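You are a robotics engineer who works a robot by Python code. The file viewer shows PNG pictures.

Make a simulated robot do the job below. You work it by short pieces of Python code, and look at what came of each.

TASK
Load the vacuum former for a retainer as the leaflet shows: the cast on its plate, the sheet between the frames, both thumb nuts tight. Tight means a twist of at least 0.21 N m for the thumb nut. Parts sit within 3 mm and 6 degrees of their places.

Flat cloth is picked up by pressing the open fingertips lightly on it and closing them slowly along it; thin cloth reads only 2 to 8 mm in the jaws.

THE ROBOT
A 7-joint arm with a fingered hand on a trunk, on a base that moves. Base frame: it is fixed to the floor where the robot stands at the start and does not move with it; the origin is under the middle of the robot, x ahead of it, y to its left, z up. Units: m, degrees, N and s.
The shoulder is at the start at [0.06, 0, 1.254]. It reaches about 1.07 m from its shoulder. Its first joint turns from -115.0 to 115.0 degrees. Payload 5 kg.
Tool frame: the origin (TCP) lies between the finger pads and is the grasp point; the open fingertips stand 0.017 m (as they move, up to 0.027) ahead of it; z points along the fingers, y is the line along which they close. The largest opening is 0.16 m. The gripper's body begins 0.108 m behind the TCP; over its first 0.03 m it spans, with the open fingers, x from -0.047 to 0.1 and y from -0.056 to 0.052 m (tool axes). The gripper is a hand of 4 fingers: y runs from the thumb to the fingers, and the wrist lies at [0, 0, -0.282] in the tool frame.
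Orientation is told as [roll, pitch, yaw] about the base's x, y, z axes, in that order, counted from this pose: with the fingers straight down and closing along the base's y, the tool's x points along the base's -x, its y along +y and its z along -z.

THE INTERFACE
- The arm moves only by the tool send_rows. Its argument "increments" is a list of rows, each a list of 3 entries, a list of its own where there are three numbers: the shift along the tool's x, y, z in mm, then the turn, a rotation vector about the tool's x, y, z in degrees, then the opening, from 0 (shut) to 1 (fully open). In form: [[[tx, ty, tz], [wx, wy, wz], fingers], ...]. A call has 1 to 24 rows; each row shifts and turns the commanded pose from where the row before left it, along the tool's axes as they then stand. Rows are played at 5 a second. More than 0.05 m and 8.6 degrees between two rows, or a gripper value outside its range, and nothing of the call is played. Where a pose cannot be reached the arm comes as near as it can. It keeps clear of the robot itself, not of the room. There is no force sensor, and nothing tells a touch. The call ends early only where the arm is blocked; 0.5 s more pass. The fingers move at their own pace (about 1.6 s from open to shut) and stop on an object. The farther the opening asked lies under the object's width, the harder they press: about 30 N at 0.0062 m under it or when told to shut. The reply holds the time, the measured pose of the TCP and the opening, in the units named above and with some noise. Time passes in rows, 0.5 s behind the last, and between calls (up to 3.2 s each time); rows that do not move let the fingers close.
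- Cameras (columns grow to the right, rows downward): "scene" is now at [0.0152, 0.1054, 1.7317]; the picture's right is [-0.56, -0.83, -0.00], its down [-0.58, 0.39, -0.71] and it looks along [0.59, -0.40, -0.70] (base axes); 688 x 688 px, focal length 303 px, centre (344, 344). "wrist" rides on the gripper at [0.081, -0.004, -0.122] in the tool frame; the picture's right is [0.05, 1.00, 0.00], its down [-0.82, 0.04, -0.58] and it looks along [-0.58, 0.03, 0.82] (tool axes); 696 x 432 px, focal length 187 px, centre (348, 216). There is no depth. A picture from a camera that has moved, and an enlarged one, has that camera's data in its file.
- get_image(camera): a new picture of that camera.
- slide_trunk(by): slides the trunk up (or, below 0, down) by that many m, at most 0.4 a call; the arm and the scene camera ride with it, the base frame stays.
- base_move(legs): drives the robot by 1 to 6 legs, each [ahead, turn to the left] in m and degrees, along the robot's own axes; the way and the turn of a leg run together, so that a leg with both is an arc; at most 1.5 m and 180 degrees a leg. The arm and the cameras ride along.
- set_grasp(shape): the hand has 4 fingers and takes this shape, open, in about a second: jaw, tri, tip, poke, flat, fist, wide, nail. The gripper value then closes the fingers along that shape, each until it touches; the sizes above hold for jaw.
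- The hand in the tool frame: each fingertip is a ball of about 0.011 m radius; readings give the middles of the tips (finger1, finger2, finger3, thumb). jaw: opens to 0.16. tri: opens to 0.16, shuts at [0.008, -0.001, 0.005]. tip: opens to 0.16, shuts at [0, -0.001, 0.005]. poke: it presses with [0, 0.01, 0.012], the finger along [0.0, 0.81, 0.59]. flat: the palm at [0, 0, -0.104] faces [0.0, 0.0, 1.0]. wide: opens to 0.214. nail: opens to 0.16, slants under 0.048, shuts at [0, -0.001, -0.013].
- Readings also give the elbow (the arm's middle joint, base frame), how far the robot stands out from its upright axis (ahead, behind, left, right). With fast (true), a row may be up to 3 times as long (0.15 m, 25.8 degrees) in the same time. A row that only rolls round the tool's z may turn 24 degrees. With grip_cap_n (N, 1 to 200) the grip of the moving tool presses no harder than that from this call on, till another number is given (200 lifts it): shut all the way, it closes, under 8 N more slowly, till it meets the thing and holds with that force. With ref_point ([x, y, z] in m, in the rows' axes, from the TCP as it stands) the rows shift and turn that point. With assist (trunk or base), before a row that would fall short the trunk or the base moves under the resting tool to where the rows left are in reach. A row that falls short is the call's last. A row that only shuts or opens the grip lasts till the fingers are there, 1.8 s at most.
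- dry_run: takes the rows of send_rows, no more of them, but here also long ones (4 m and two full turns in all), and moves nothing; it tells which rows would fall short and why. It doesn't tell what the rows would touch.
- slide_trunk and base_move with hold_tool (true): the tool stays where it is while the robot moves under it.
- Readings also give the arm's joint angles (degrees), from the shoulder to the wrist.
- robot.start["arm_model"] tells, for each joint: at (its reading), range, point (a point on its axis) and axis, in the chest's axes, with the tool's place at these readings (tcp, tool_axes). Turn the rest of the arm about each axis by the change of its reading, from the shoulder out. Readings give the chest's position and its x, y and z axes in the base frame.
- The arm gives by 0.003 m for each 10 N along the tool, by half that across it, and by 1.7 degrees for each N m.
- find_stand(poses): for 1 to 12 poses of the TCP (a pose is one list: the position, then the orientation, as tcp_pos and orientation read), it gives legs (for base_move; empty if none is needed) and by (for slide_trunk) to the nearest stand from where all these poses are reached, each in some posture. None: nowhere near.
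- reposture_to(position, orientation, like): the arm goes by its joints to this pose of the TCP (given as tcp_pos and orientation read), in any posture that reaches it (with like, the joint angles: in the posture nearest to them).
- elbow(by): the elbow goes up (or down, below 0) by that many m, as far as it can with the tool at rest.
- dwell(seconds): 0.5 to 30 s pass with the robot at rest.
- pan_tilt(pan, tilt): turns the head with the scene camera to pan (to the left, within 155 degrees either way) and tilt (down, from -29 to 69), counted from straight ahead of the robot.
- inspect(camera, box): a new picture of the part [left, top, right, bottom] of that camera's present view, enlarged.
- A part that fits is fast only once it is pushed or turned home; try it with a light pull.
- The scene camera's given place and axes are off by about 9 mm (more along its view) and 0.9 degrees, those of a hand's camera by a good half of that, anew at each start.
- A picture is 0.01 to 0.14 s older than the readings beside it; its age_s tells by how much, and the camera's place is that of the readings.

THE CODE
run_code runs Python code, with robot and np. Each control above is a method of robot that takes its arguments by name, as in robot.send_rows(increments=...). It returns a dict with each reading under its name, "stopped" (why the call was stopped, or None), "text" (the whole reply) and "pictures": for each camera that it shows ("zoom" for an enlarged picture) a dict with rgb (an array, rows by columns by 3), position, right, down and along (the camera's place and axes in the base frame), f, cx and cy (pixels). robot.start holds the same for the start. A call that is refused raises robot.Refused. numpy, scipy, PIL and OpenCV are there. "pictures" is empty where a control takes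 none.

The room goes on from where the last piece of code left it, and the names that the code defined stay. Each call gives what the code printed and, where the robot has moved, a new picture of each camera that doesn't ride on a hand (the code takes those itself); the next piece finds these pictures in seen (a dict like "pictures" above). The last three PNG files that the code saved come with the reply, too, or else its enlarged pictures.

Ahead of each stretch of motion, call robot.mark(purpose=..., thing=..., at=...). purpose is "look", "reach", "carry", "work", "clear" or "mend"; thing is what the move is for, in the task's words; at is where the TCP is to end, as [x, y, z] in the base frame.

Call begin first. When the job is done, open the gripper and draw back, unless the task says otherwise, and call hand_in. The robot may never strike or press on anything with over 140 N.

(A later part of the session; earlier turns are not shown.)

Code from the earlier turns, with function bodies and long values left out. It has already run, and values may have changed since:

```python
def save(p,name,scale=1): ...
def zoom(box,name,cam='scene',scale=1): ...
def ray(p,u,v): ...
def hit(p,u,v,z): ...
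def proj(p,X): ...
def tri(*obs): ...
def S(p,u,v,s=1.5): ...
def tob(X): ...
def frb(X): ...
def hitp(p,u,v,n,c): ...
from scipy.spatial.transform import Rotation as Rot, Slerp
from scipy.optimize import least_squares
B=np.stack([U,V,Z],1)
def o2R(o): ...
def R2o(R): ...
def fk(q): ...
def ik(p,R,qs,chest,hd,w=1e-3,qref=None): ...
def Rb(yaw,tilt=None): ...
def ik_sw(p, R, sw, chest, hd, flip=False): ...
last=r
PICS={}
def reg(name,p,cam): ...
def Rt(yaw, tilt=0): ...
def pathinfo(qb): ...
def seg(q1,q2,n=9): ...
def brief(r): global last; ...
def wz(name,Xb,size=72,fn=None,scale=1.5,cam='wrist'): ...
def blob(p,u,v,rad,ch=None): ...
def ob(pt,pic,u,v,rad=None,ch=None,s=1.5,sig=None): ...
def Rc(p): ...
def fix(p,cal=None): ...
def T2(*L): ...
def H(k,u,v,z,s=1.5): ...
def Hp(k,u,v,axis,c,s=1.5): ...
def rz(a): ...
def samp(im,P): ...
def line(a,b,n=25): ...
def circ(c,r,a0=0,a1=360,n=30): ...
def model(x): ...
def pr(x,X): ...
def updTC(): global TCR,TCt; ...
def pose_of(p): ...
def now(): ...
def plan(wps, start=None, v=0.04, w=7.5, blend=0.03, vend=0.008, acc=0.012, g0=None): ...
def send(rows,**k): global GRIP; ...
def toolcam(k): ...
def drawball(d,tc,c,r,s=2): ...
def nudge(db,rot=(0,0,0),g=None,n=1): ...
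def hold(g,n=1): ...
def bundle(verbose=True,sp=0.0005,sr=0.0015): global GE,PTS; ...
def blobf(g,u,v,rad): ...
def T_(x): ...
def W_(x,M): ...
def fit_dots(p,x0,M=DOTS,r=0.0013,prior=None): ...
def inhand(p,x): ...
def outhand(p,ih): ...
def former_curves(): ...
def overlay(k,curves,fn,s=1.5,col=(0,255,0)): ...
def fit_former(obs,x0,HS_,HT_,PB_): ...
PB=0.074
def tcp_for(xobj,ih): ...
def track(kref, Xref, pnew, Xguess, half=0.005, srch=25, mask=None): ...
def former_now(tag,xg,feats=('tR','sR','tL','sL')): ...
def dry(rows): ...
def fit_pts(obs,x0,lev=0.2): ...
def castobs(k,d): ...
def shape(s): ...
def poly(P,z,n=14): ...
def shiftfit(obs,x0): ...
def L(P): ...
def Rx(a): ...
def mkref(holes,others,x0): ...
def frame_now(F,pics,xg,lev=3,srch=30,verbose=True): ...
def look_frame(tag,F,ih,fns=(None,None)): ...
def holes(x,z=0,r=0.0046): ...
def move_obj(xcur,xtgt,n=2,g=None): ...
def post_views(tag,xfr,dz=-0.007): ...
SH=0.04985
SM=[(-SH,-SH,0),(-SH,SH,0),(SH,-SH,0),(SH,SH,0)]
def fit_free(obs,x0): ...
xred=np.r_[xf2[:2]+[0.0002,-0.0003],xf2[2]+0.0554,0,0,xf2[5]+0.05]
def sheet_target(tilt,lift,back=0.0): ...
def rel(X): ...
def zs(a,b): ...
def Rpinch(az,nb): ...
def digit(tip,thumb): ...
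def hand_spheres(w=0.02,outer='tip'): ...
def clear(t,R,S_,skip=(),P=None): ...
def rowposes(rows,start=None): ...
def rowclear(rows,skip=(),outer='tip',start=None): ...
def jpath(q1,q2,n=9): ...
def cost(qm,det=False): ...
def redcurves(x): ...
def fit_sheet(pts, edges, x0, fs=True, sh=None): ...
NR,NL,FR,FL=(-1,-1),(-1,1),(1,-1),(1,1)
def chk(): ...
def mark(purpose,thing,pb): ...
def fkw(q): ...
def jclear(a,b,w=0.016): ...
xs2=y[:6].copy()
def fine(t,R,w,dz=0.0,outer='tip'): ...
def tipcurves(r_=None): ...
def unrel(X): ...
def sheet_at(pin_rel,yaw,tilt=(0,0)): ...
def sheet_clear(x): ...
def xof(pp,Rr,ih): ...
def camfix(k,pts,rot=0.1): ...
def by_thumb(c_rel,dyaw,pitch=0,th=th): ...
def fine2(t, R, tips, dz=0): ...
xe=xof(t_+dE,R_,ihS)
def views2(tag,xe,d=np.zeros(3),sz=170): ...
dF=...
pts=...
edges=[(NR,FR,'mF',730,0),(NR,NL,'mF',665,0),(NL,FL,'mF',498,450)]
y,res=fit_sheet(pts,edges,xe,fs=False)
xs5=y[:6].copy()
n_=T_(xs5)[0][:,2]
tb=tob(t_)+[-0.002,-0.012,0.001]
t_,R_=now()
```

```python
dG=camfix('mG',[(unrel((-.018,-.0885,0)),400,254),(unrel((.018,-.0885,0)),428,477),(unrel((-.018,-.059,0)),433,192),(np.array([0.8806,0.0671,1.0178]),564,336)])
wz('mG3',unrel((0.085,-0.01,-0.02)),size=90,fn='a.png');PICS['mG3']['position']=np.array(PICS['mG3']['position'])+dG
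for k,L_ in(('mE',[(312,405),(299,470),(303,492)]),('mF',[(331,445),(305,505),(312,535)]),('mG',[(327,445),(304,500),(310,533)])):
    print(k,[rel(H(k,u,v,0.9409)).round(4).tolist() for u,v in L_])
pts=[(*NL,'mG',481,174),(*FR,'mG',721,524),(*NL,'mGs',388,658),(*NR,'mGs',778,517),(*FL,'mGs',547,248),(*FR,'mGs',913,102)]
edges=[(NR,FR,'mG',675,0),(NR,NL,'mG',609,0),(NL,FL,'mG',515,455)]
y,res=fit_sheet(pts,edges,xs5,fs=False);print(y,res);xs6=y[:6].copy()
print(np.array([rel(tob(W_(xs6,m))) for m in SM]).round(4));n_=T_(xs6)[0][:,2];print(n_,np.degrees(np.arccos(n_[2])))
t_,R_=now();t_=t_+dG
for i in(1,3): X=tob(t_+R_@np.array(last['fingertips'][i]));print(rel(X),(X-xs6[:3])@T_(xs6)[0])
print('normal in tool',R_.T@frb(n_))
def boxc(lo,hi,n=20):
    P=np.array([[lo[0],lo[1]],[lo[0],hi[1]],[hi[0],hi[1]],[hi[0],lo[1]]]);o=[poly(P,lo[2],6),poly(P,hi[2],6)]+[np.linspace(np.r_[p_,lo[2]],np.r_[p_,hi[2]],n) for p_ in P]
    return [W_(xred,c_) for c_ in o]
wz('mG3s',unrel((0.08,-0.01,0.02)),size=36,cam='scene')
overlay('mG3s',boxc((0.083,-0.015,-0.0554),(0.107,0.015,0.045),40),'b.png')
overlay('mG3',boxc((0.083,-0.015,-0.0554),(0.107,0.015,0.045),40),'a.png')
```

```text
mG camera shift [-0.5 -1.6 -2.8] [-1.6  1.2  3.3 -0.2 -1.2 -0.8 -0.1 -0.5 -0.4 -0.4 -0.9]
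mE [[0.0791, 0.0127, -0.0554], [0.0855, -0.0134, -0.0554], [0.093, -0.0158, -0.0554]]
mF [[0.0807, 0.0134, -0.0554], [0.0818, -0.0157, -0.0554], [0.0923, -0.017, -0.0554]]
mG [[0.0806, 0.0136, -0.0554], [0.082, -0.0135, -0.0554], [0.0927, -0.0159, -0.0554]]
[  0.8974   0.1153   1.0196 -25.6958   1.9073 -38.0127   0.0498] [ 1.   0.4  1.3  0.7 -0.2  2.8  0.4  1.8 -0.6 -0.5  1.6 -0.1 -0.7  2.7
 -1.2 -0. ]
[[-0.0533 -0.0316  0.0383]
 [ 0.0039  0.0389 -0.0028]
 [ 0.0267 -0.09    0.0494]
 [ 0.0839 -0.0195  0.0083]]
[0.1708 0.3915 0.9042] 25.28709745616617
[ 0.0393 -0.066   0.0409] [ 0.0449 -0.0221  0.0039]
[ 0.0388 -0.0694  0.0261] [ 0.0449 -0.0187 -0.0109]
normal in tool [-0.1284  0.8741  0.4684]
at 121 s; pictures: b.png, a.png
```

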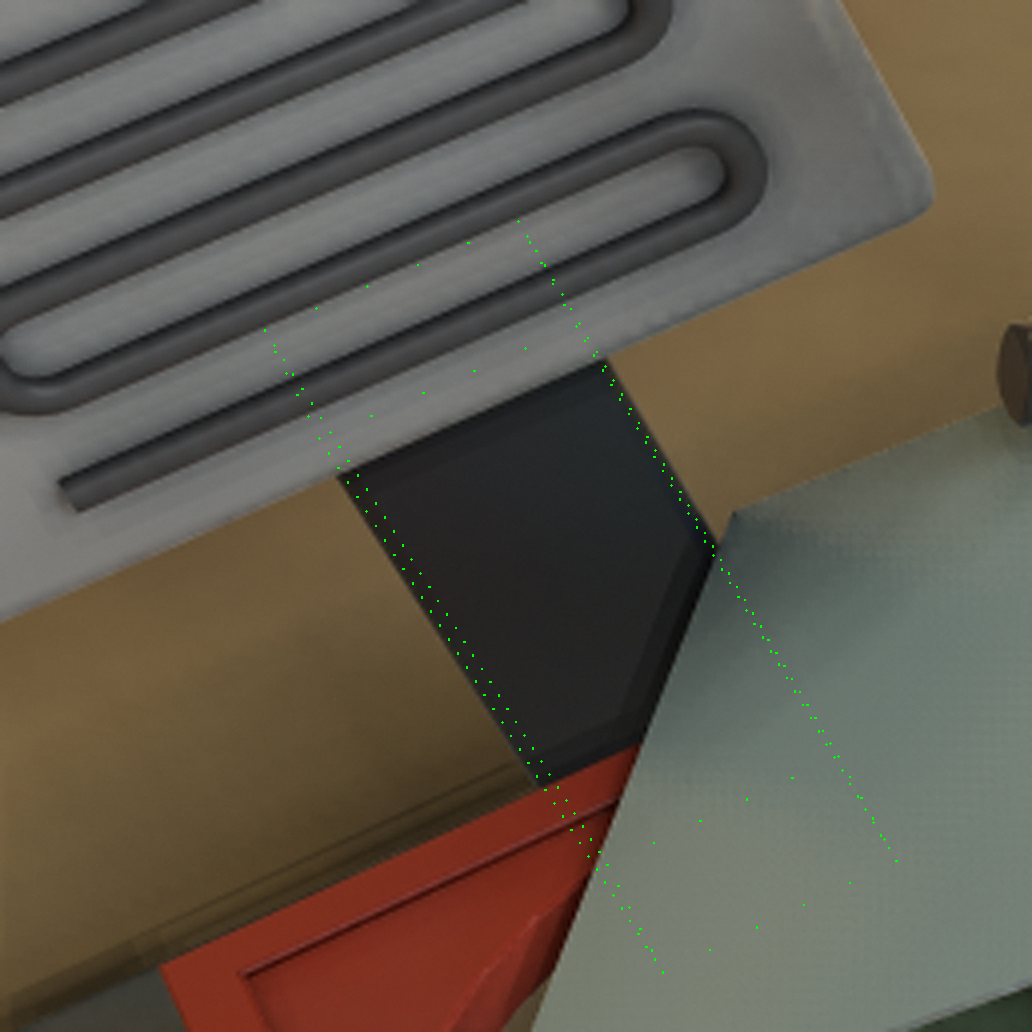

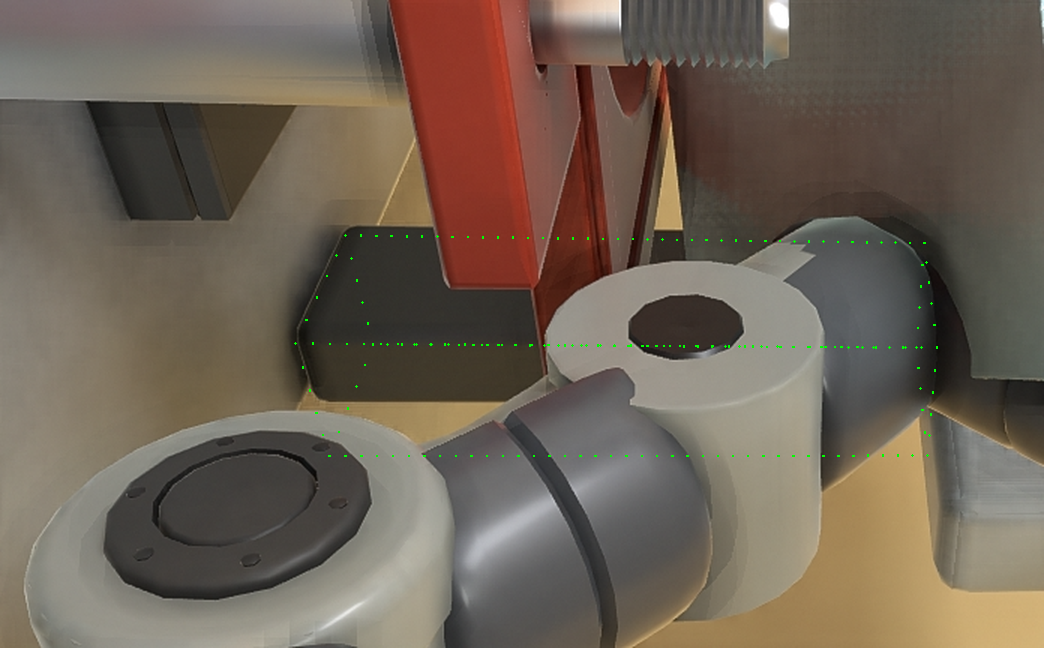

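```python
COLU=0.080
def relpose(c,th,tx,ty):
    Ro=Rot.from_rotvec([tx,ty,0],degrees=True).as_matrix()@rz(-th+xred[5]);return np.r_[unrel(c),Rot.from_matrix(Ro).as_rotvec(degrees=True)]
def relpts(x,M): return (tob(W_(x,M))-xred[:3])@rz(xred[5])
def sheet_clear(x):
    g_=np.linspace(-SH,SH,101);G_=np.array([(a,b,-0.0012) for a in g_ for b in g_]);X=relpts(x,G_)
    def bx(lo,hi): return np.linalg.norm(np.maximum(np.maximum(np.array(lo)-X,X-np.array(hi)),0),axis=1).min()
    r_=np.hypot(X[:,0],X[:,1]);fr=np.where(r_<0.0435,np.hypot(0.0435-r_,np.maximum(X[:,2],0)),X[:,2])
    post=np.hypot(np.maximum(np.hypot(X[:,0],X[:,1]+PB)-0.004,0),np.maximum(X[:,2]-0.0215,0)).min()
    return {k:round(float(v),4) for k,v in dict(col=bx((COLU,-.016,-1),(.094,.016,1)),heat=bx((.073,-.056,.045),(.2,.056,1)),frame=fr.min(),post=post).items()}
def propped(cu,cv,th):
    def f(y_):
        x=relpose((cu,cv,y_[0]),th,y_[1],y_[2]);o=[]
        P=relpts(x,[(-SH,SH,-.0012),(SH,SH,-.0012),(-SH,-SH,-.0012)])
        for a,b in((P[0],P[1]),(P[0],P[2])):
            d_=b-a;A_=d_[:2]@d_[:2];B2=a[:2]@d_[:2];C2=a[:2]@a[:2]-0.0435**2;s_=(-B2+np.sqrt(max(B2*B2-A_*C2,0)))/A_;o.append(a[2]+s_*d_[2])
        Ro,to=T_(x);o.append(((unrel((0,-PB,0.0215))-to)@Ro)[2]+0.0012+0.001);return np.array(o)*1e3
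    s=least_squares(f,[0.012,-18,-7],x_scale=[1e-3,1,1]);return relpose((cu,cv,s.x[0]),th,*s.x[1:])
print('check first state',relpts(propped(*rel(xs2[:3])[:2],31.4),SM).round(4).tolist())
xP=propped(0.0185,-0.0335,37);print(relpts(xP,SM).round(4).tolist(),sheet_clear(xP),T_(xP)[0][:,2])
Ro,to=T_(xP);print('post in sheet',(unrel((0,-PB,0.0215))-to)@Ro,'pinch',relpts(xP,[(0.0449,-0.0205,0)]))
t_,R_=now();print('tcp now',rel(tob(t_+dG)))
RP=Rpinch(84,Ro[:,2])@Rx(-14);print(R2o(RP),R2o(R_),'normal in tool',RP.T@frb(Ro[:,2]))
ptool=np.array([0,0,0.003]);tP=W_(xP,(0.0449,-0.0205,-0.0006))-RP@ptool+[0,0,0.001]
print(rel(tob(tP)),fine2(tP,RP,last['fingertips']))
tipsO=[[0.0304,0.1223,-0.013],[0.0007,0.0179,0.0074],[-0.0299,0.1239,-0.0135],[0,-0.0208,0.0043]]
print(fine2(tP,RP,tipsO))
```

```text
check first state [[-0.0539, -0.0516, 0.0086], [-0.0006, 0.0297, -0.0136], [0.0294, -0.0986, 0.0366], [0.0827, -0.0174, 0.0145]]
[[-0.0508, -0.0445, 0.0055], [0.0105, 0.0322, -0.0118], [0.0265, -0.0992, 0.0369], [0.0878, -0.0225, 0.0196]] {'col': 0.001, 'heat': 0.0215, 'frame': 0.0, 'post': 0.0} [-0.141   0.3309  0.9331]
post in sheet [ 0.0107 -0.0441 -0.0022] pinch [[ 0.0407 -0.0739  0.0302]]
tcp now [ 0.0388 -0.0708  0.0335]
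[ 85.1106  -9.5338 -23.9563] [ 93.9584   0.0879 -27.0838] normal in tool [0.     0.9703 0.2419]
[ 0.0406 -0.0771  0.0309] {'body': 0.0155, 'ear': 0.0132, 'post': 0.0248, 'deck': 0.0368, 'heater': 0.0128}
{'body': 0.005, 'ear': 0.0132, 'post': 0.0272, 'deck': 0.0347, 'heater': 0.0251}
at 121 s; pictures: none, as the robot has not moved
```

```python
xP=propped(0.0185,-0.035,37);Ro,to=T_(xP);print(sheet_clear(xP))
RP=Rpinch(82,Ro[:,2])@Rx(-20);tP=W_(xP,(0.0449,-0.0205,-0.0006))-RP@ptool+[0,0,0.001]
print(R2o(RP),rel(tob(tP)),fine2(tP,RP,tipsO))
rows,tr=plan([(tob(tP),RP,0)],start=(t_+dG,R_),v=0.006,w=2.5,vend=0.003,acc=0.003)
mark('mend','sheet',tob(tP))
r=send(rows)
t_,R_=now();print('miss',(tob(t_+dG)-tob(tP)).round(4))
views2('mH',xP,dG)
```

```text
{'col': 0.0023, 'heat': 0.0212, 'frame': 0.0, 'post': 0.0}
[ 90.9872 -10.1224 -25.7344] [ 0.0406 -0.0785  0.0311] {'body': 0.0047, 'ear': 0.0135, 'post': 0.0275, 'deck': 0.0279, 'heater': 0.0308}
t 122.7 tcp_b [0.9225 0.0614 1.0295] ori [91.1, -10.0, -25.5] w 0.0 q [19.3, 90.1, 31.0, 29.5, -86.5, -117.0, 94.2] elb [ 0.54 -0.14  1.16] chz 1.195 stop None
 actual [0.9221 0.0639 1.0293] [91.34 -9.88 -4.25] tips [[0.0296, 0.1002, 0.0034], [-0.0001, 0.0071, 0.0053], [-0.0301, 0.102, 0.002], [0.0002, -0.0068, 0.002]]
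miss [ 0.      0.0004 -0.0009]
at 123 s; pictures: scene, a.png, b.png
```

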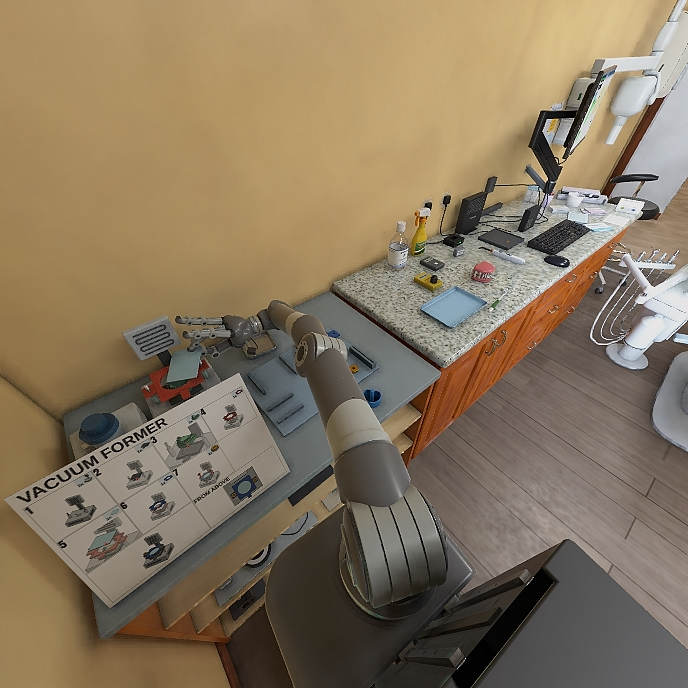

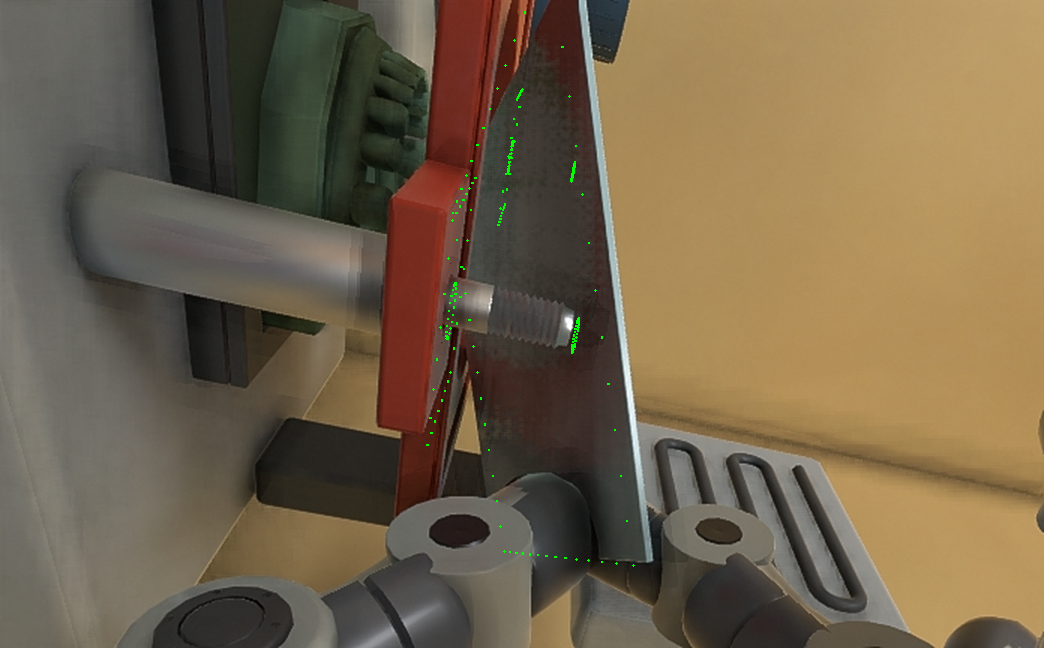

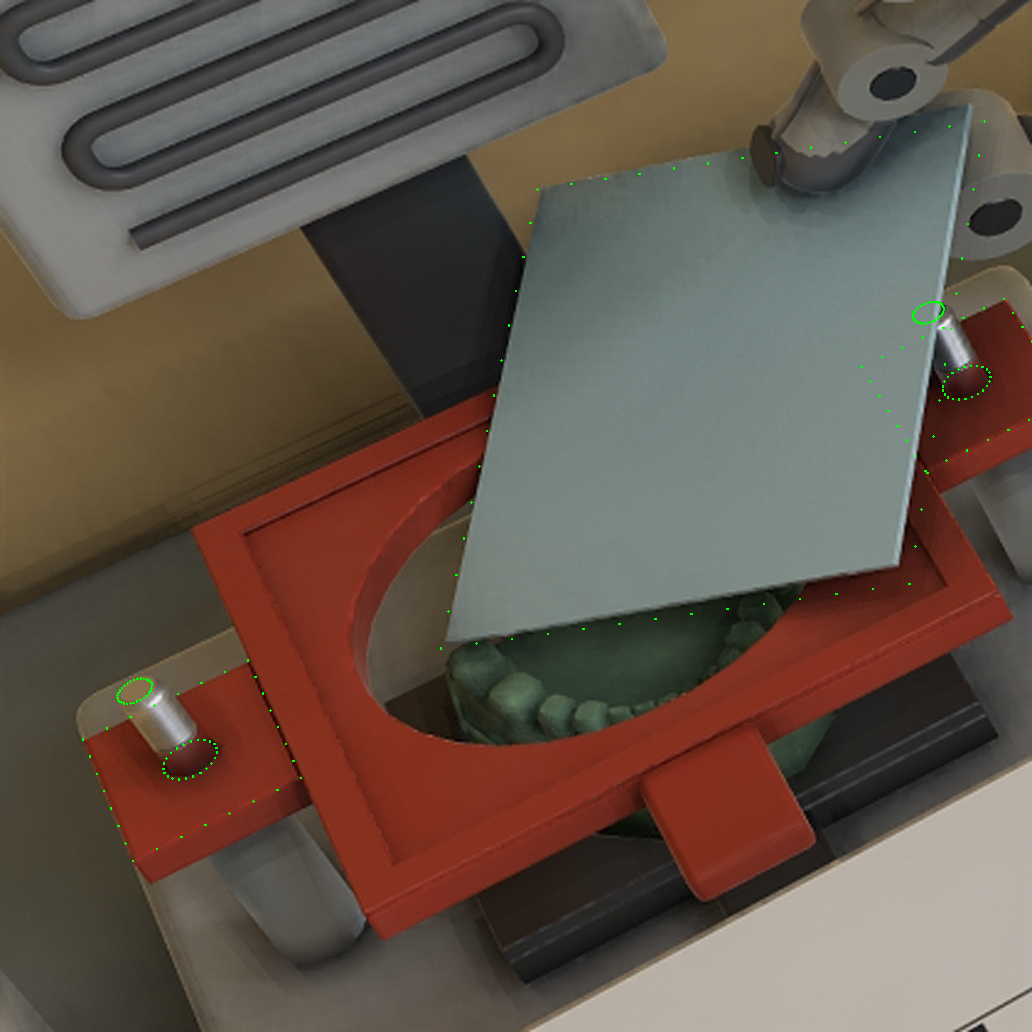

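```python
dH=camfix('mH',[(unrel((-.018,-.0885,0)),447,211),(unrel((.018,-.0885,0)),424,432),(unrel((-.018,-.059,0)),470,168),(np.array([0.8806,0.0671,1.0178]),571,329)])
pts=[(*FR,'mH',653,561),(*NL,'mHs',445,641),(*NR,'mHs',895,564),(*FL,'mHs',540,188),(*FR,'mHs',967,102)]
edges=[(NR,FR,'mH',586,0),(NR,NL,'mH',550,0),(NR,NL,'mH',510,88),(NL,FL,'mH',485,490),(NL,FL,'mH',472,385)]
y,res=fit_sheet(pts,edges,xP,fs=False);print(y,res);xs7=y[:6].copy()
print(relpts(xs7,SM).round(4),sheet_clear(xs7));Ro,to=T_(xs7);n_=Ro[:,2];print(n_,np.degrees(np.arccos(n_[2])))
print('post in sheet',(unrel((0,-PB,0.0215))-to)@Ro)
t_,R_=now();t_=t_+dH
for i in(1,3): X=tob(t_+R_@np.array(last['fingertips'][i]));print(rel(X),(X-to)@Ro)
print('normal in tool',R_.T@frb(n_))
```

```text
mH camera shift [ 0.1 -4.  -1.6] [ 0.3 -1.  -0.6  2.1  0.7  1.9 -0.5 -2.7 -0.5 -1.2 -0.5]
[  0.9017   0.1057   1.0113 -19.9048 -12.9311 -37.7595   0.0499] [-0.4 -0.3  1.9  3.4 -1.1  0.4  1.4 -0.4  0.6  0.4 -3.9  4.6  0.6  3.2
  0.9  0. ]
[[-0.0499 -0.0453  0.0115]
 [ 0.0116  0.0293 -0.0126]
 [ 0.0279 -0.0993  0.0427]
 [ 0.0894 -0.0247  0.0185]] {'col': 0.0021, 'heat': 0.0196, 'frame': -0.001, 'post': 0.0042}
[-0.0948  0.3841  0.9184] 23.30183638723307
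post in sheet [ 0.0078 -0.043  -0.0069]
[ 0.0403 -0.0752  0.0385] [ 0.0452 -0.0231  0.0041]
[ 0.0423 -0.0783  0.0247] [ 0.044  -0.0209 -0.01  ]
normal in tool [-0.0364  0.9169  0.3975]
at 123 s; pictures: none, as the robot has not moved
```

```python
r=send(hold(0.05,1)+hold(0.11,2))
xP2=propped(*rel(xs7[:3])[:2],36.6)
views2('mI',xP2,dH)
```

```text
t 124.6 tcp_b [0.9224 0.0627 1.0304] ori [91.1, -10.2, -25.6] w 0.0183 q [19.3, 89.9, 30.9, 29.5, -86.6, -116.9, 94.0] elb [ 0.54 -0.14  1.16] chz 1.195 stop None
 actual [0.9226 0.0627 1.0297] [ 91.08 -10.18  -4.25] tips [[0.0305, 0.1233, -0.0149], [-0.0006, 0.0194, 0.0066], [-0.0301, 0.1228, -0.013], [-0.0005, -0.0214, 0.0039]]
at 125 s; pictures: scene, a.png, b.png
```

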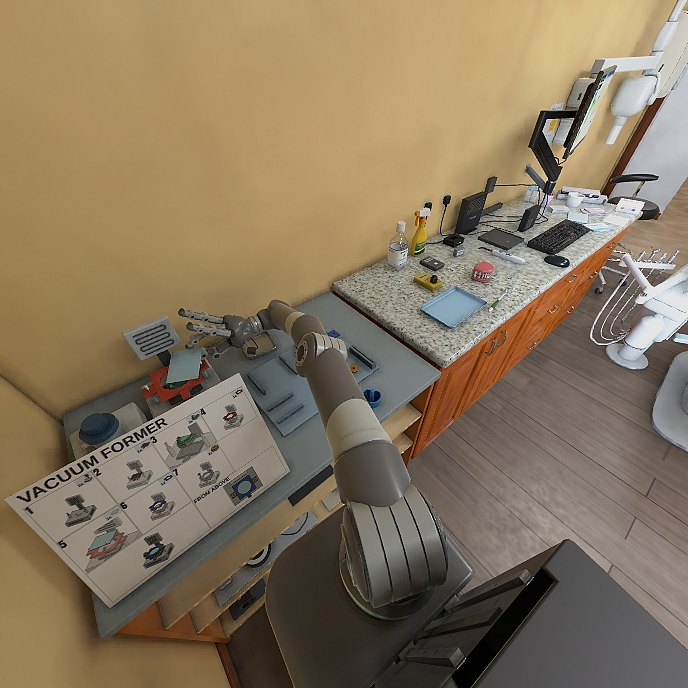

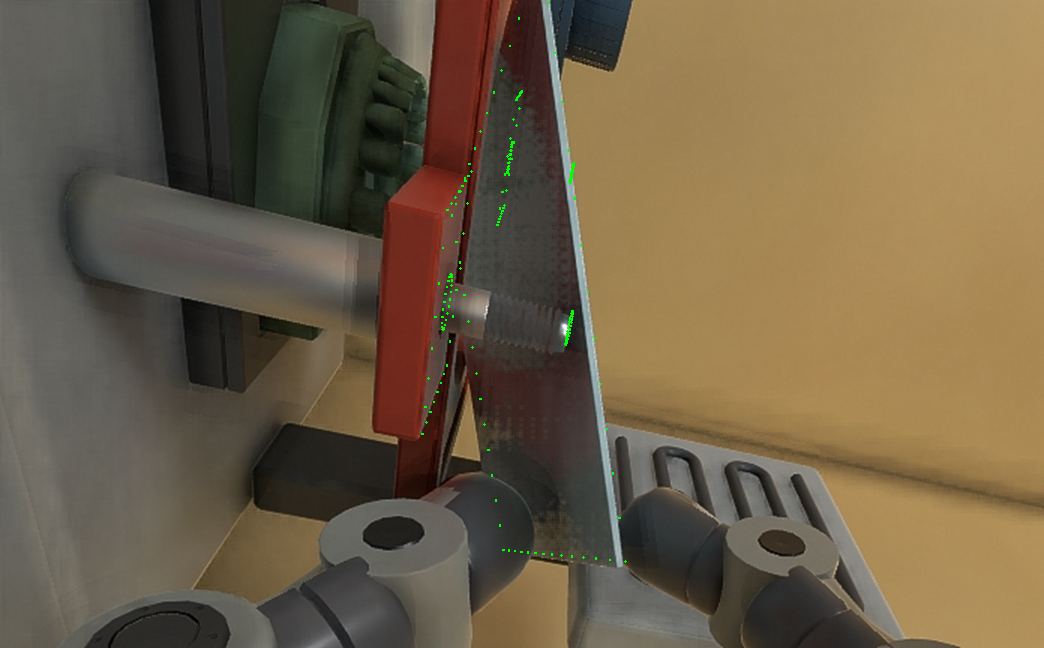

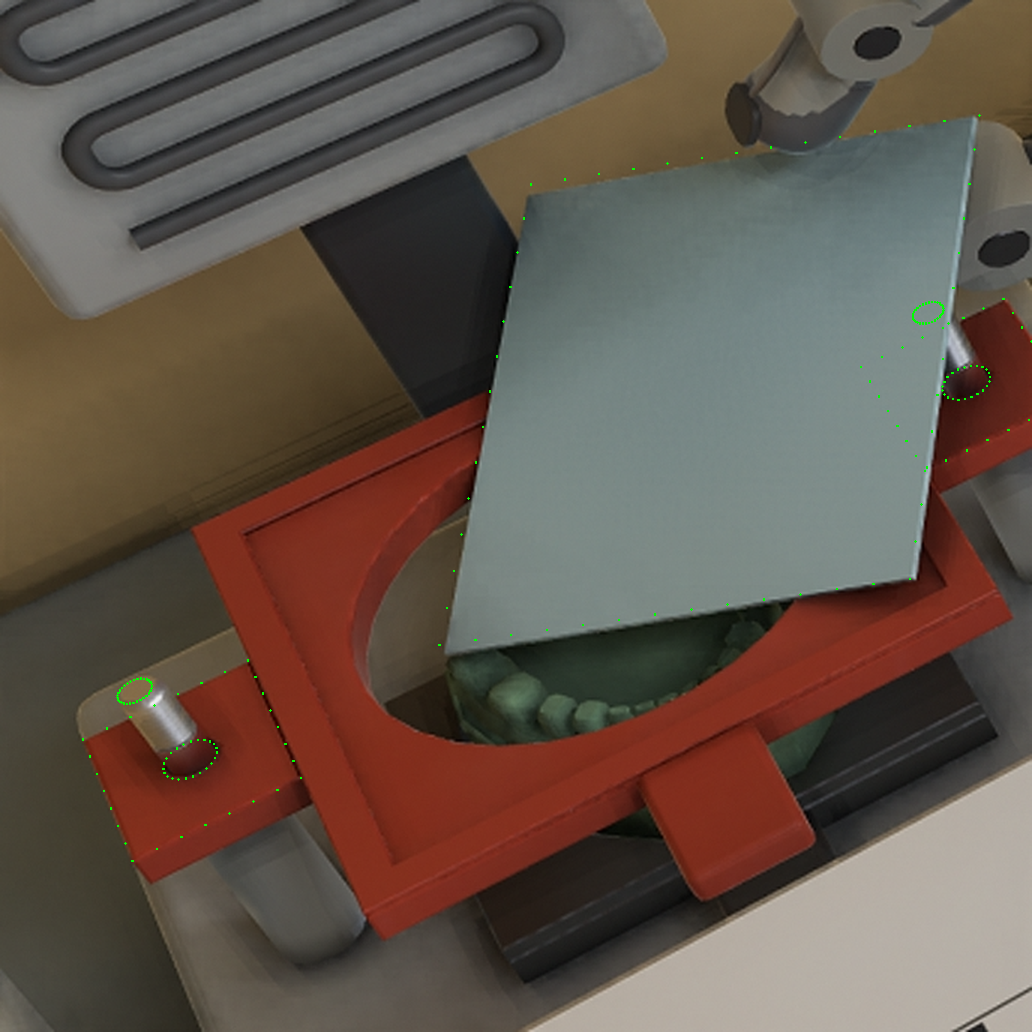

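```python
dI=camfix('mI',[(unrel((-.018,-.0885,0)),443,212),(unrel((.018,-.0885,0)),419,438),(unrel((-.018,-.059,0)),466,173),(np.array([0.8806,0.0671,1.0178]),567,331)])
pts=[(*FR,'mI',623,566),(*NL,'mIs',443,655),(*NR,'mIs',914,577),(*FL,'mIs',525,197),(*FR,'mIs',973,118)]
edges=[(NR,FR,'mI',549,0),(NR,NL,'mI',521,0),(NL,FL,'mI',482,470),(NL,FL,'mI',468,385)]
y,res=fit_sheet(pts,edges,xP2,fs=False);print(y,res);xs8=y[:6].copy()
print(relpts(xs8,SM).round(4),sheet_clear(xs8));Ro,to=T_(xs8);n8=Ro[:,2];print(n8)
print('post in sheet',(unrel((0,-PB,0.0215))-to)@Ro)
Rq=Rpinch(61,n8)@Rx(-7);dd=0.0085
tq=W_(xs8,(SH-dd,-SH+dd,-0.0006))-Rq@np.array([0,-0.001,0.0045])
t_,R_=now();t_=t_+dI
rows,tr=plan([(tob(tq),Rq,0.11)],start=(t_,R_),v=0.012,w=4.5,vend=0.004,acc=0.005)
def gap_to_sheet(pp,Rr,tips,x):
    Ro,to=T_(x);o=[]
    for c_,rad in((tips[3],.013),(tips[1],.010),((0,.032,-.016),.012)):
        s_=(tob(pp+Rr@np.array(c_))-to)@Ro+[0,0,.0006];o.append(round(float(np.linalg.norm(np.maximum(np.abs(s_)-[SH,SH,.0006],0))-rad),4))
    return o
for pp,Rr,g in rowposes(rows,(t_,R_)): print(gap_to_sheet(pp,Rr,last['fingertips'],xs8),fine2(pp,Rr,last['fingertips']))
dry(rows)
```

```text
mI camera shift [ 0.  -2.5 -1.1] [-0.6  0.2 -0.8  0.   1.7 -0.  -0.1 -0.2 -0.3 -0.8 -0.4]
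[  0.9013   0.1065   1.0085 -17.265  -14.623  -36.2448   0.0499] [-1.7  0.1  2.1  1.6 -2.1  1.   2.1  0.2 -1.  -2.  -1.7  1.4  2.   3.2
  0. ]
[[-0.0497 -0.0469  0.006 ]
 [ 0.0098  0.0306 -0.0137]
 [ 0.0289 -0.0991  0.0382]
 [ 0.0884 -0.0216  0.0185]] {'col': 0.0003, 'heat': 0.0213, 'frame': -0.0013, 'post': 0.0}
[-0.1412  0.3512  0.9256]
post in sheet [ 0.0085 -0.0443 -0.0024]
[0.0052, 0.0099, 0.0142] {'body': 0.008, 'ear': 0.0135, 'post': 0.0281, 'deck': 0.0314, 'heater': 0.0313}
[0.0055, 0.0099, 0.0145] {'body': 0.0105, 'ear': 0.0111, 'post': 0.0261, 'deck': 0.0348, 'heater': 0.0338}
[0.0059, 0.01, 0.0154] {'body': 0.0136, 'ear': 0.0088, 'post': 0.0239, 'deck': 0.0385, 'heater': 0.0368}
[0.0062, 0.01, 0.0169] {'body': 0.0167, 'ear': 0.0078, 'post': 0.022, 'deck': 0.042, 'heater': 0.0398}
[0.0064, 0.01, 0.0186] {'body': 0.0195, 'ear': 0.0079, 'post': 0.0206, 'deck': 0.0451, 'heater': 0.0423}
[0.0066, 0.01, 0.0199] {'body': 0.0216, 'ear': 0.0074, 'post': 0.0197, 'deck': 0.0471, 'heater': 0.0442}
[0.0067, 0.0099, 0.0208] {'body': 0.0231, 'ear': 0.0072, 'post': 0.0192, 'deck': 0.0478, 'heater': 0.0455}
[0.0067, 0.0099, 0.0215] {'body': 0.0242, 'ear': 0.0072, 'post': 0.0189, 'deck': 0.0484, 'heater': 0.0465}
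8 every row is in reach
fingertips at the last pose, as now bent (base frame): [[0.82, -0.232, 1.144], [0.865, -0.271, 1.05], [0.861, -0.273, 1.16], [0.867, -0.284, 1.012]]
at 125 s; pictures: scene
```

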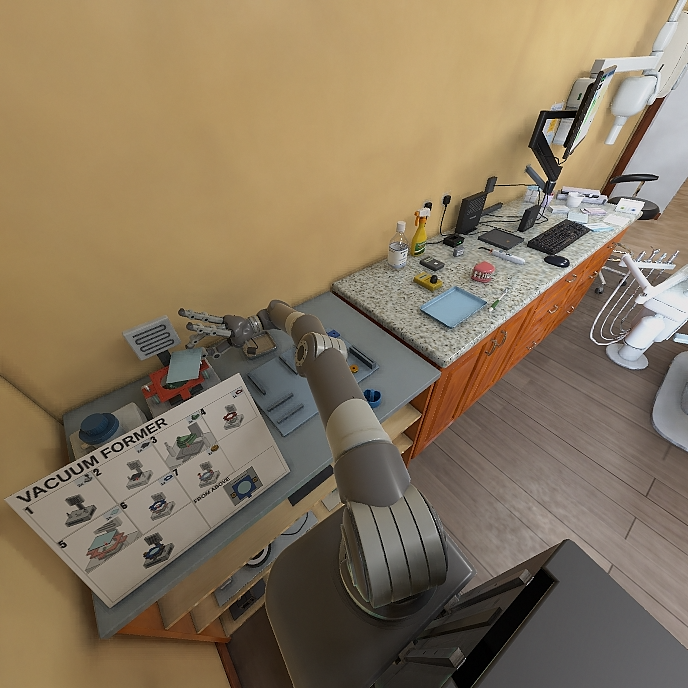

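```python
mark('mend','sheet',tob(tq))
r=send(rows)
views2('mJ',xs8,dI)
t_,R_=now();print('miss',(tob(t_+dI)-tob(tq)).round(4))
```

```text
t 126.7 tcp_b [0.9057 0.0485 1.0323] ori [81.8, -16.7, -45.7] w 0.0186 q [25.8, 61.9, 18.9, 81.2, -79.4, -80.6, 46.5] elb [ 0.49 -0.17  1.35] chz 1.195 stop None
 actual [0.9056 0.0495 1.0331] [ 81.64 -16.69 -24.54] tips [[0.0301, 0.1227, -0.0125], [-0.0006, 0.0194, 0.0066], [-0.0296, 0.1248, -0.0138], [-0.0005, -0.0214, 0.0039]]
miss [-0.0004 -0.0017  0.001 ]
at 127 s; pictures: scene, a.png, b.png
```

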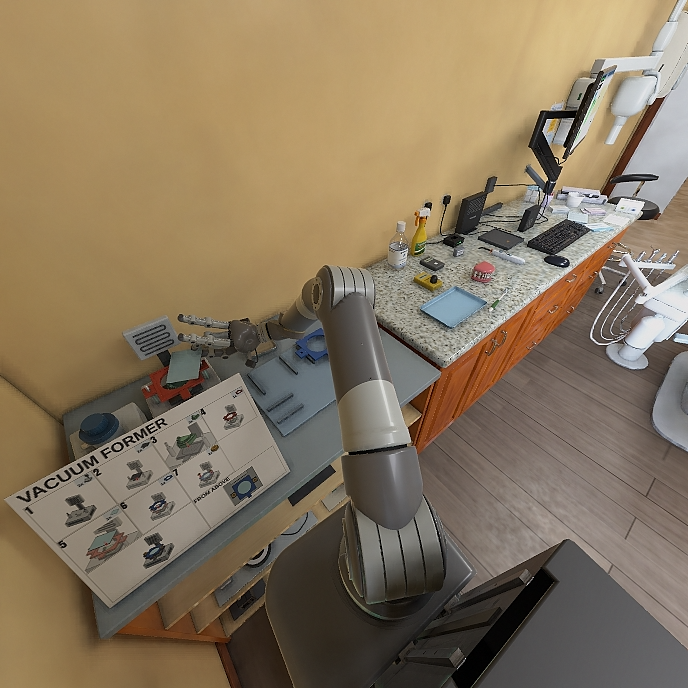

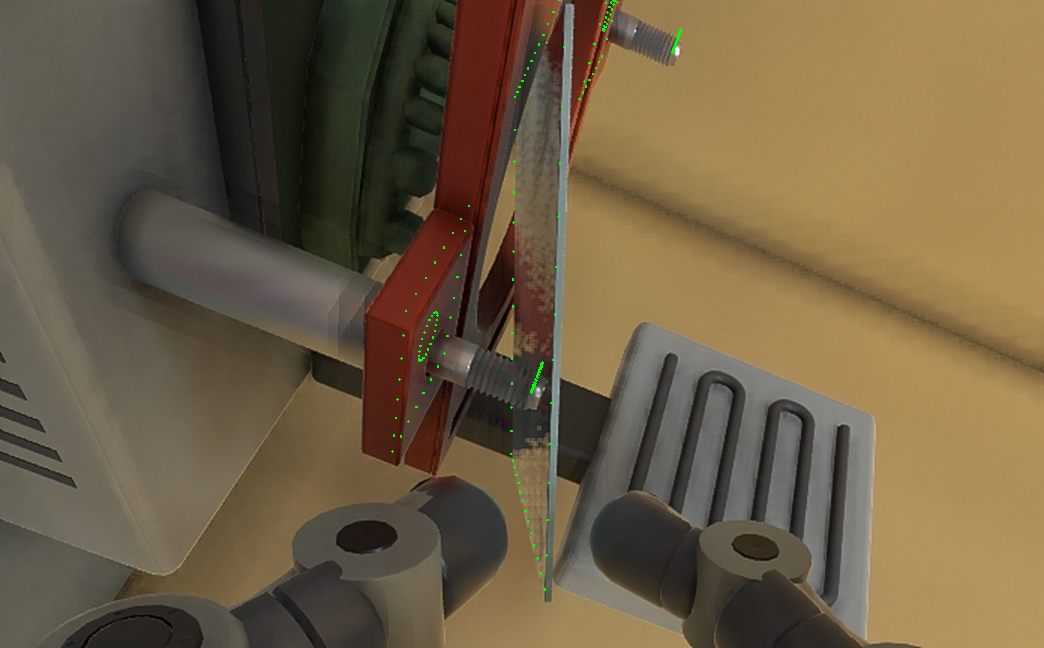

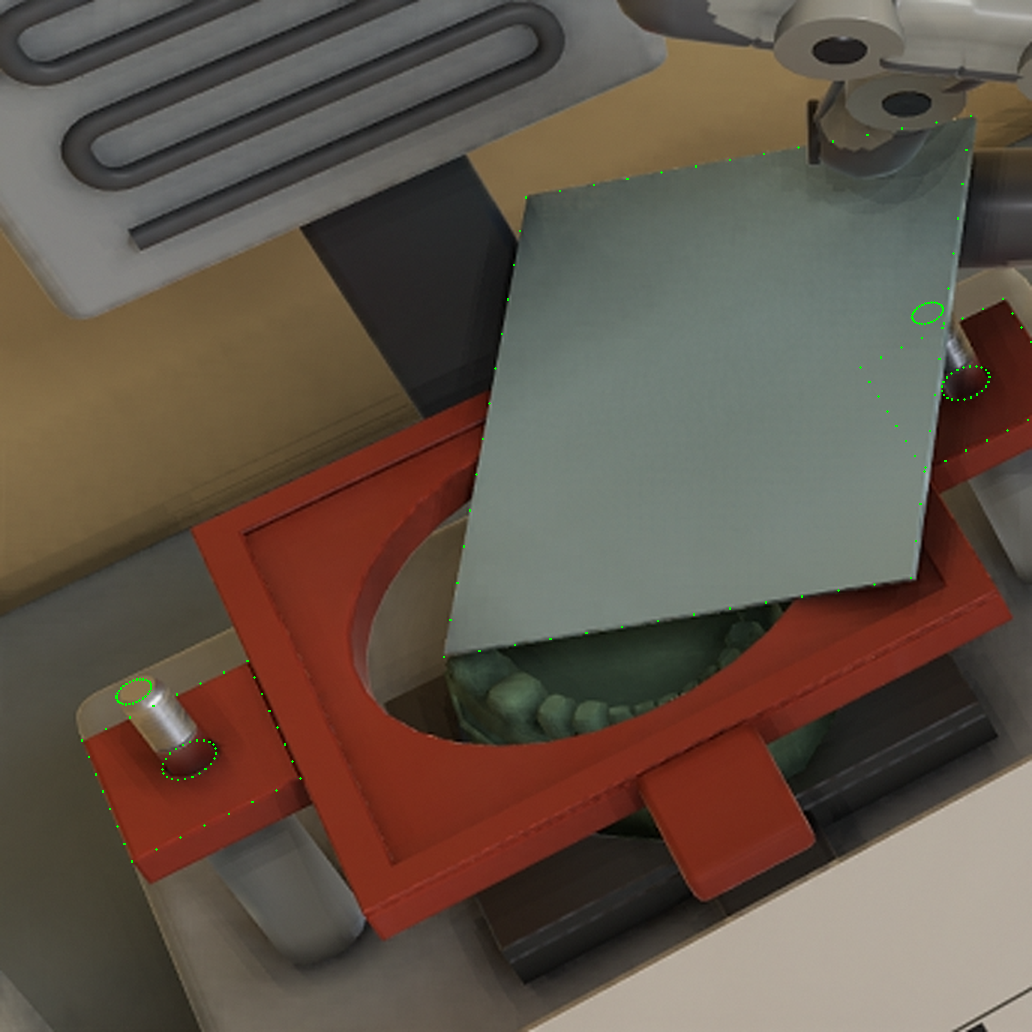

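```python
dJ=camfix('mJ',[(unrel((-.018,-.0885,0)),411,331),(unrel((.018,-.0885,0)),398,465),(unrel((-.018,-.059,0)),472,222),(np.array([0.8806,0.0671,1.0178]),540,394),(np.array([0.8836,0.2147,1.0178]),679,53)])
t_,R_=now();t_=t_+dJ;Ro,to=T_(xs8)
S2=[(tob(t_+R_@np.array(last['fingertips'][i]))-to)@Ro for i in(1,3)];print(S2)
mid=(S2[0]+S2[1])/2;print(mid)
assert 0.037<mid[0]<0.0445 and 0.037<-mid[1]<0.0445
r=send(hold(0.0,5),grip_cap_n=10)
views2('mK',xs8,dJ)
```

```text
mJ camera shift [-1.7 -1.  -2.6] [ 0.  -1.3 -1.3  0.6  1.1  1.1  0.1 -0.1 -0.3 -0.1 -0.7 -0.1 -0.9]
[array([ 0.0402, -0.0428,  0.0197]), array([ 0.0398, -0.0408, -0.0212])]
[ 0.04   -0.0418 -0.0007]
t 128.9 tcp_b [0.9057 0.049  1.0325] ori [81.8, -16.7, -45.6] w 0.0 q [25.7, 62.0, 19.0, 81.1, -79.5, -80.7, 46.6] elb [ 0.49 -0.17  1.35] chz 1.195 stop None
 actual [0.9055 0.0499 1.0333] [ 81.66 -16.64 -24.45] tips [[0.03, 0.1081, -0.0012], [0.0002, 0.0078, 0.0058], [-0.0301, 0.1014, 0.0018], [-0.0002, -0.0114, 0.0033]]
at 129 s; pictures: scene, a.png, b.png
```

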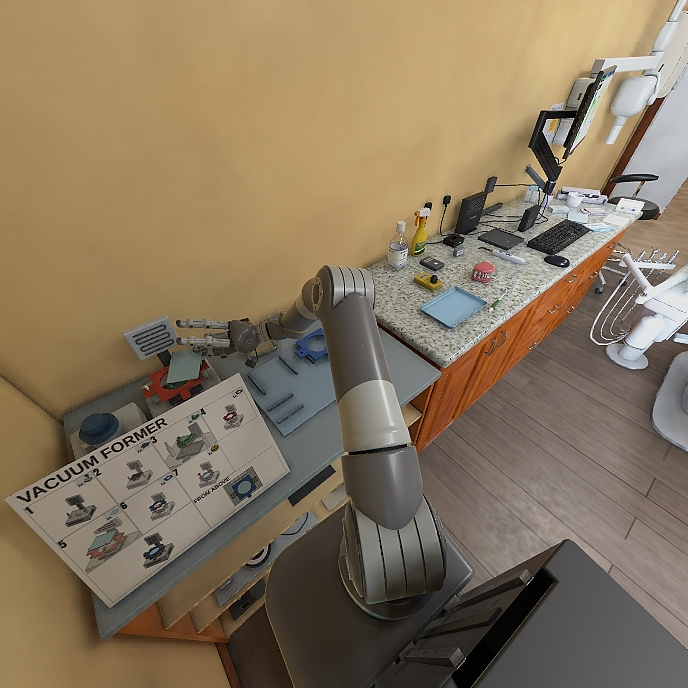

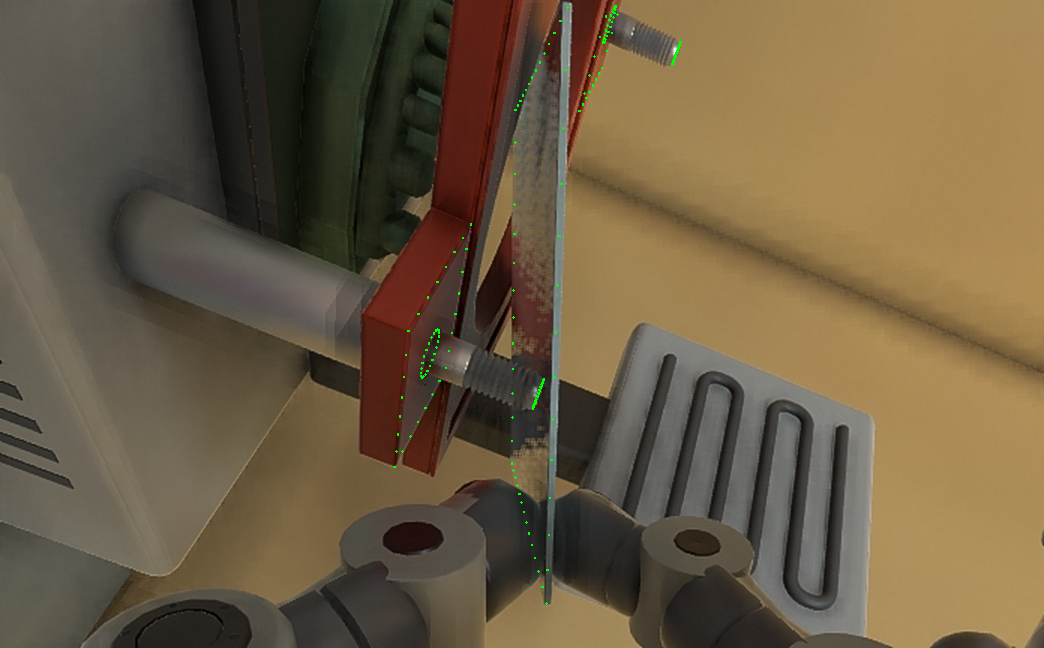

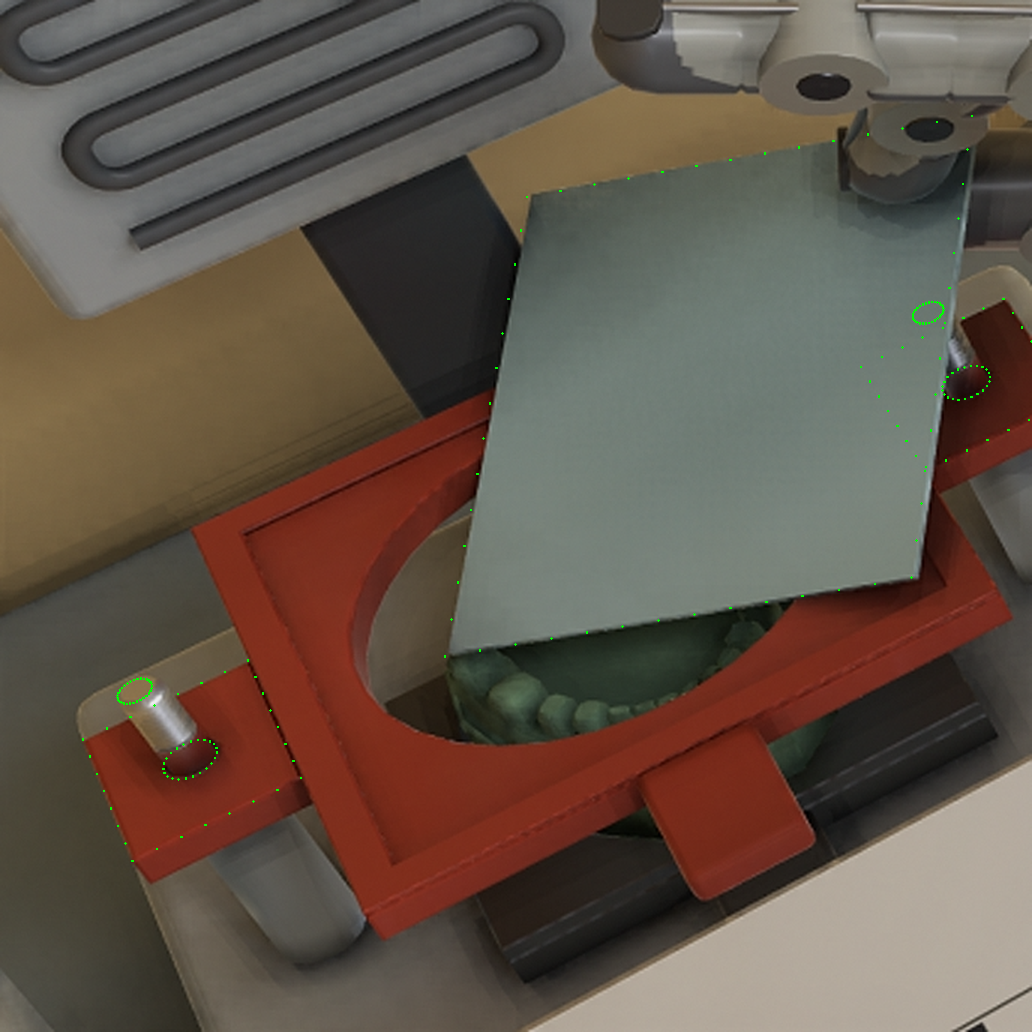

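```python
xs9=xs8+np.r_[-0.0002,-0.0008,0,0,0,0]
t_,R_=now();tT=t_+dJ;RT=R_.copy();Ro,to=T_(xs9);ihS=(RT.T@(frb(to)-tT),RT.T@B@Ro)
pt=(np.array(last['fingertips'][1])*0.58+np.array(last['fingertips'][3])*0.42);pinS=(tob(tT+RT@pt)-to)@Ro;print(pinS,rel(tob(tT+RT@pt)))
tl=Rot.from_matrix(Ro@rz(36.3)).as_rotvec(degrees=True);print(tl)
def droop(a,az=76): return (-a*np.sin(np.radians(az)),a*np.cos(np.radians(az)))
X1=sheet_at((0.024,-0.096,0.039),-33.5,tl[:2]*0.7);X2=sheet_at((0.021,-0.099,0.040),-25,tl[:2]*0.35);X3=sheet_at((0.033,-0.079,0.035),-20,droop(4))
rows,tr=plan([(*tcp_for(x_,ihS),0.0) for x_ in(X1,X2,X3)],start=(tT,RT),v=0.010,w=3.5,vend=0.004,acc=0.004,blend=0.004)
for pp,Rr,g in rowposes(rows,(tT,RT)):
    x_=xof(pp,Rr,ihS);print(sheet_clear(x_),relpts(x_,[(SH,SH,0),(-SH,SH,0)]).round(3).tolist(),fine2(pp,Rr,last['fingertips']))
dry(rows)
```

```text
[ 0.039  -0.0415  0.0005] [ 0.0251 -0.0876  0.0335]
[-20.608   -8.3738  -0.4083]
{'col': 0.0023, 'heat': 0.0201, 'frame': 0.0021, 'post': 0.0007} [[0.087, -0.023, 0.02], [0.008, 0.029, -0.01]] {'body': 0.0281, 'ear': 0.0121, 'post': 0.0143, 'deck': 0.0523, 'heater': 0.0397}
{'col': 0.0048, 'heat': 0.0175, 'frame': 0.0079, 'post': 0.0035} [[0.086, -0.025, 0.024], [0.005, 0.027, -0.002]] {'body': 0.0317, 'ear': 0.0148, 'post': 0.0158, 'deck': 0.054, 'heater': 0.0423}
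{'col': 0.0075, 'heat': 0.0149, 'frame': 0.0142, 'post': 0.0068} [[0.083, -0.027, 0.028], [0.001, 0.025, 0.006]] {'body': 0.0353, 'ear': 0.0177, 'post': 0.0175, 'deck': 0.0554, 'heater': 0.046}
{'col': 0.0083, 'heat': 0.0147, 'frame': 0.0177, 'post': 0.0086} [[0.079, -0.025, 0.029], [-0.006, 0.024, 0.012]] {'body': 0.036, 'ear': 0.0179, 'post': 0.0173, 'deck': 0.055, 'heater': 0.0478}
{'col': 0.0089, 'heat': 0.0144, 'frame': 0.0212, 'post': 0.0103} [[0.075, -0.023, 0.031], [-0.013, 0.022, 0.017]] {'body': 0.0365, 'ear': 0.0181, 'post': 0.017, 'deck': 0.0545, 'heater': 0.0496}
{'col': 0.0106, 'heat': 0.014, 'frame': 0.0248, 'post': 0.012} [[0.071, -0.021, 0.032], [-0.019, 0.021, 0.022]] {'body': 0.0366, 'ear': 0.0179, 'post': 0.0166, 'deck': 0.0535, 'heater': 0.0508}
{'col': 0.0087, 'heat': 0.0148, 'frame': 0.0256, 'post': 0.0124} [[0.071, -0.013, 0.031], [-0.02, 0.026, 0.024]] {'body': 0.0307, 'ear': 0.0136, 'post': 0.0144, 'deck': 0.0471, 'heater': 0.0436}
{'col': 0.0074, 'heat': 0.0157, 'frame': 0.0256, 'post': 0.0123} [[0.073, -0.006, 0.03], [-0.02, 0.031, 0.026]] {'body': 0.025, 'ear': 0.0078, 'post': 0.0141, 'deck': 0.0412, 'heater': 0.0364}
{'col': 0.0064, 'heat': 0.0163, 'frame': 0.0261, 'post': 0.0123} [[0.074, -0.001, 0.029], [-0.02, 0.034, 0.027]] {'body': 0.0211, 'ear': 0.0039, 'post': 0.015, 'deck': 0.0371, 'heater': 0.0314}
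{'col': 0.0056, 'heat': 0.0168, 'frame': 0.0268, 'post': 0.0122} [[0.074, 0.003, 0.029], [-0.019, 0.037, 0.028]] {'body': 0.0181, 'ear': 0.0019, 'post': 0.0158, 'deck': 0.0341, 'heater': 0.0275}
10 every row is in reach
fingertips at the last pose, as now bent (base frame): [[0.845, -0.267, 1.142], [0.877, -0.272, 1.042], [0.898, -0.296, 1.135], [0.876, -0.274, 1.022]]
at 129 s; pictures: scene
```

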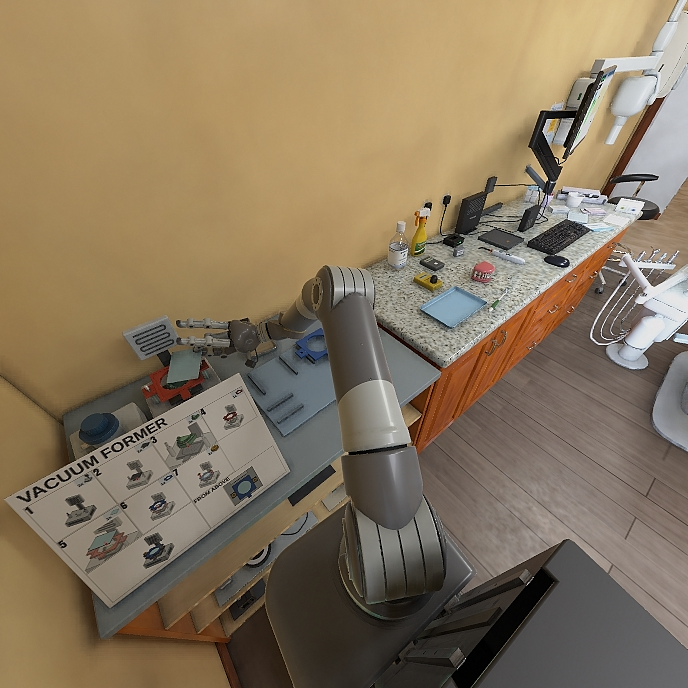

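```python
X3=sheet_at((0.034,-0.078,0.039),-19.5,droop(5))
rows,tr=plan([(*tcp_for(x_,ihS),0.0) for x_ in(X1,X2,X3)],start=(tT,RT),v=0.010,w=3.5,vend=0.004,acc=0.004,blend=0.004)
pp,Rr,g=rowposes(rows,(tT,RT))[-1];print(sheet_clear(X3),fine2(pp,Rr,last['fingertips']))
mark('mend','sheet',tob(pp))
r=send(rows)
t_,R_=now();print('miss',(tob(t_+dJ)-tob(pp)).round(4));xe=xof(t_+dJ,R_,ihS)
views2('mL',xe,dJ)
```

```text
{'col': 0.0054, 'heat': 0.0141, 'frame': 0.029, 'post': 0.0162} {'body': 0.0207, 'ear': 0.0032, 'post': 0.0164, 'deck': 0.038, 'heater': 0.0242}
t 131.3 tcp_b [0.9159 0.058  1.0383] ori [92.1, 0.2, -32.1] w 0.0 q [24.2, 80.0, 27.2, 51.2, -85.6, -103.9, 87.4] elb [ 0.53 -0.17  1.23] chz 1.195 stop None
 actual [0.9168 0.0588 1.0381] [ 91.99   0.23 -10.72] tips [[0.0301, 0.1066, -0.0015], [0.0002, 0.0078, 0.0058], [-0.03, 0.095, 0.0046], [-0.0002, -0.0114, 0.0033]]
miss [ 0.0009  0.     -0.0004]
at 131 s; pictures: scene, a.png, b.png
```

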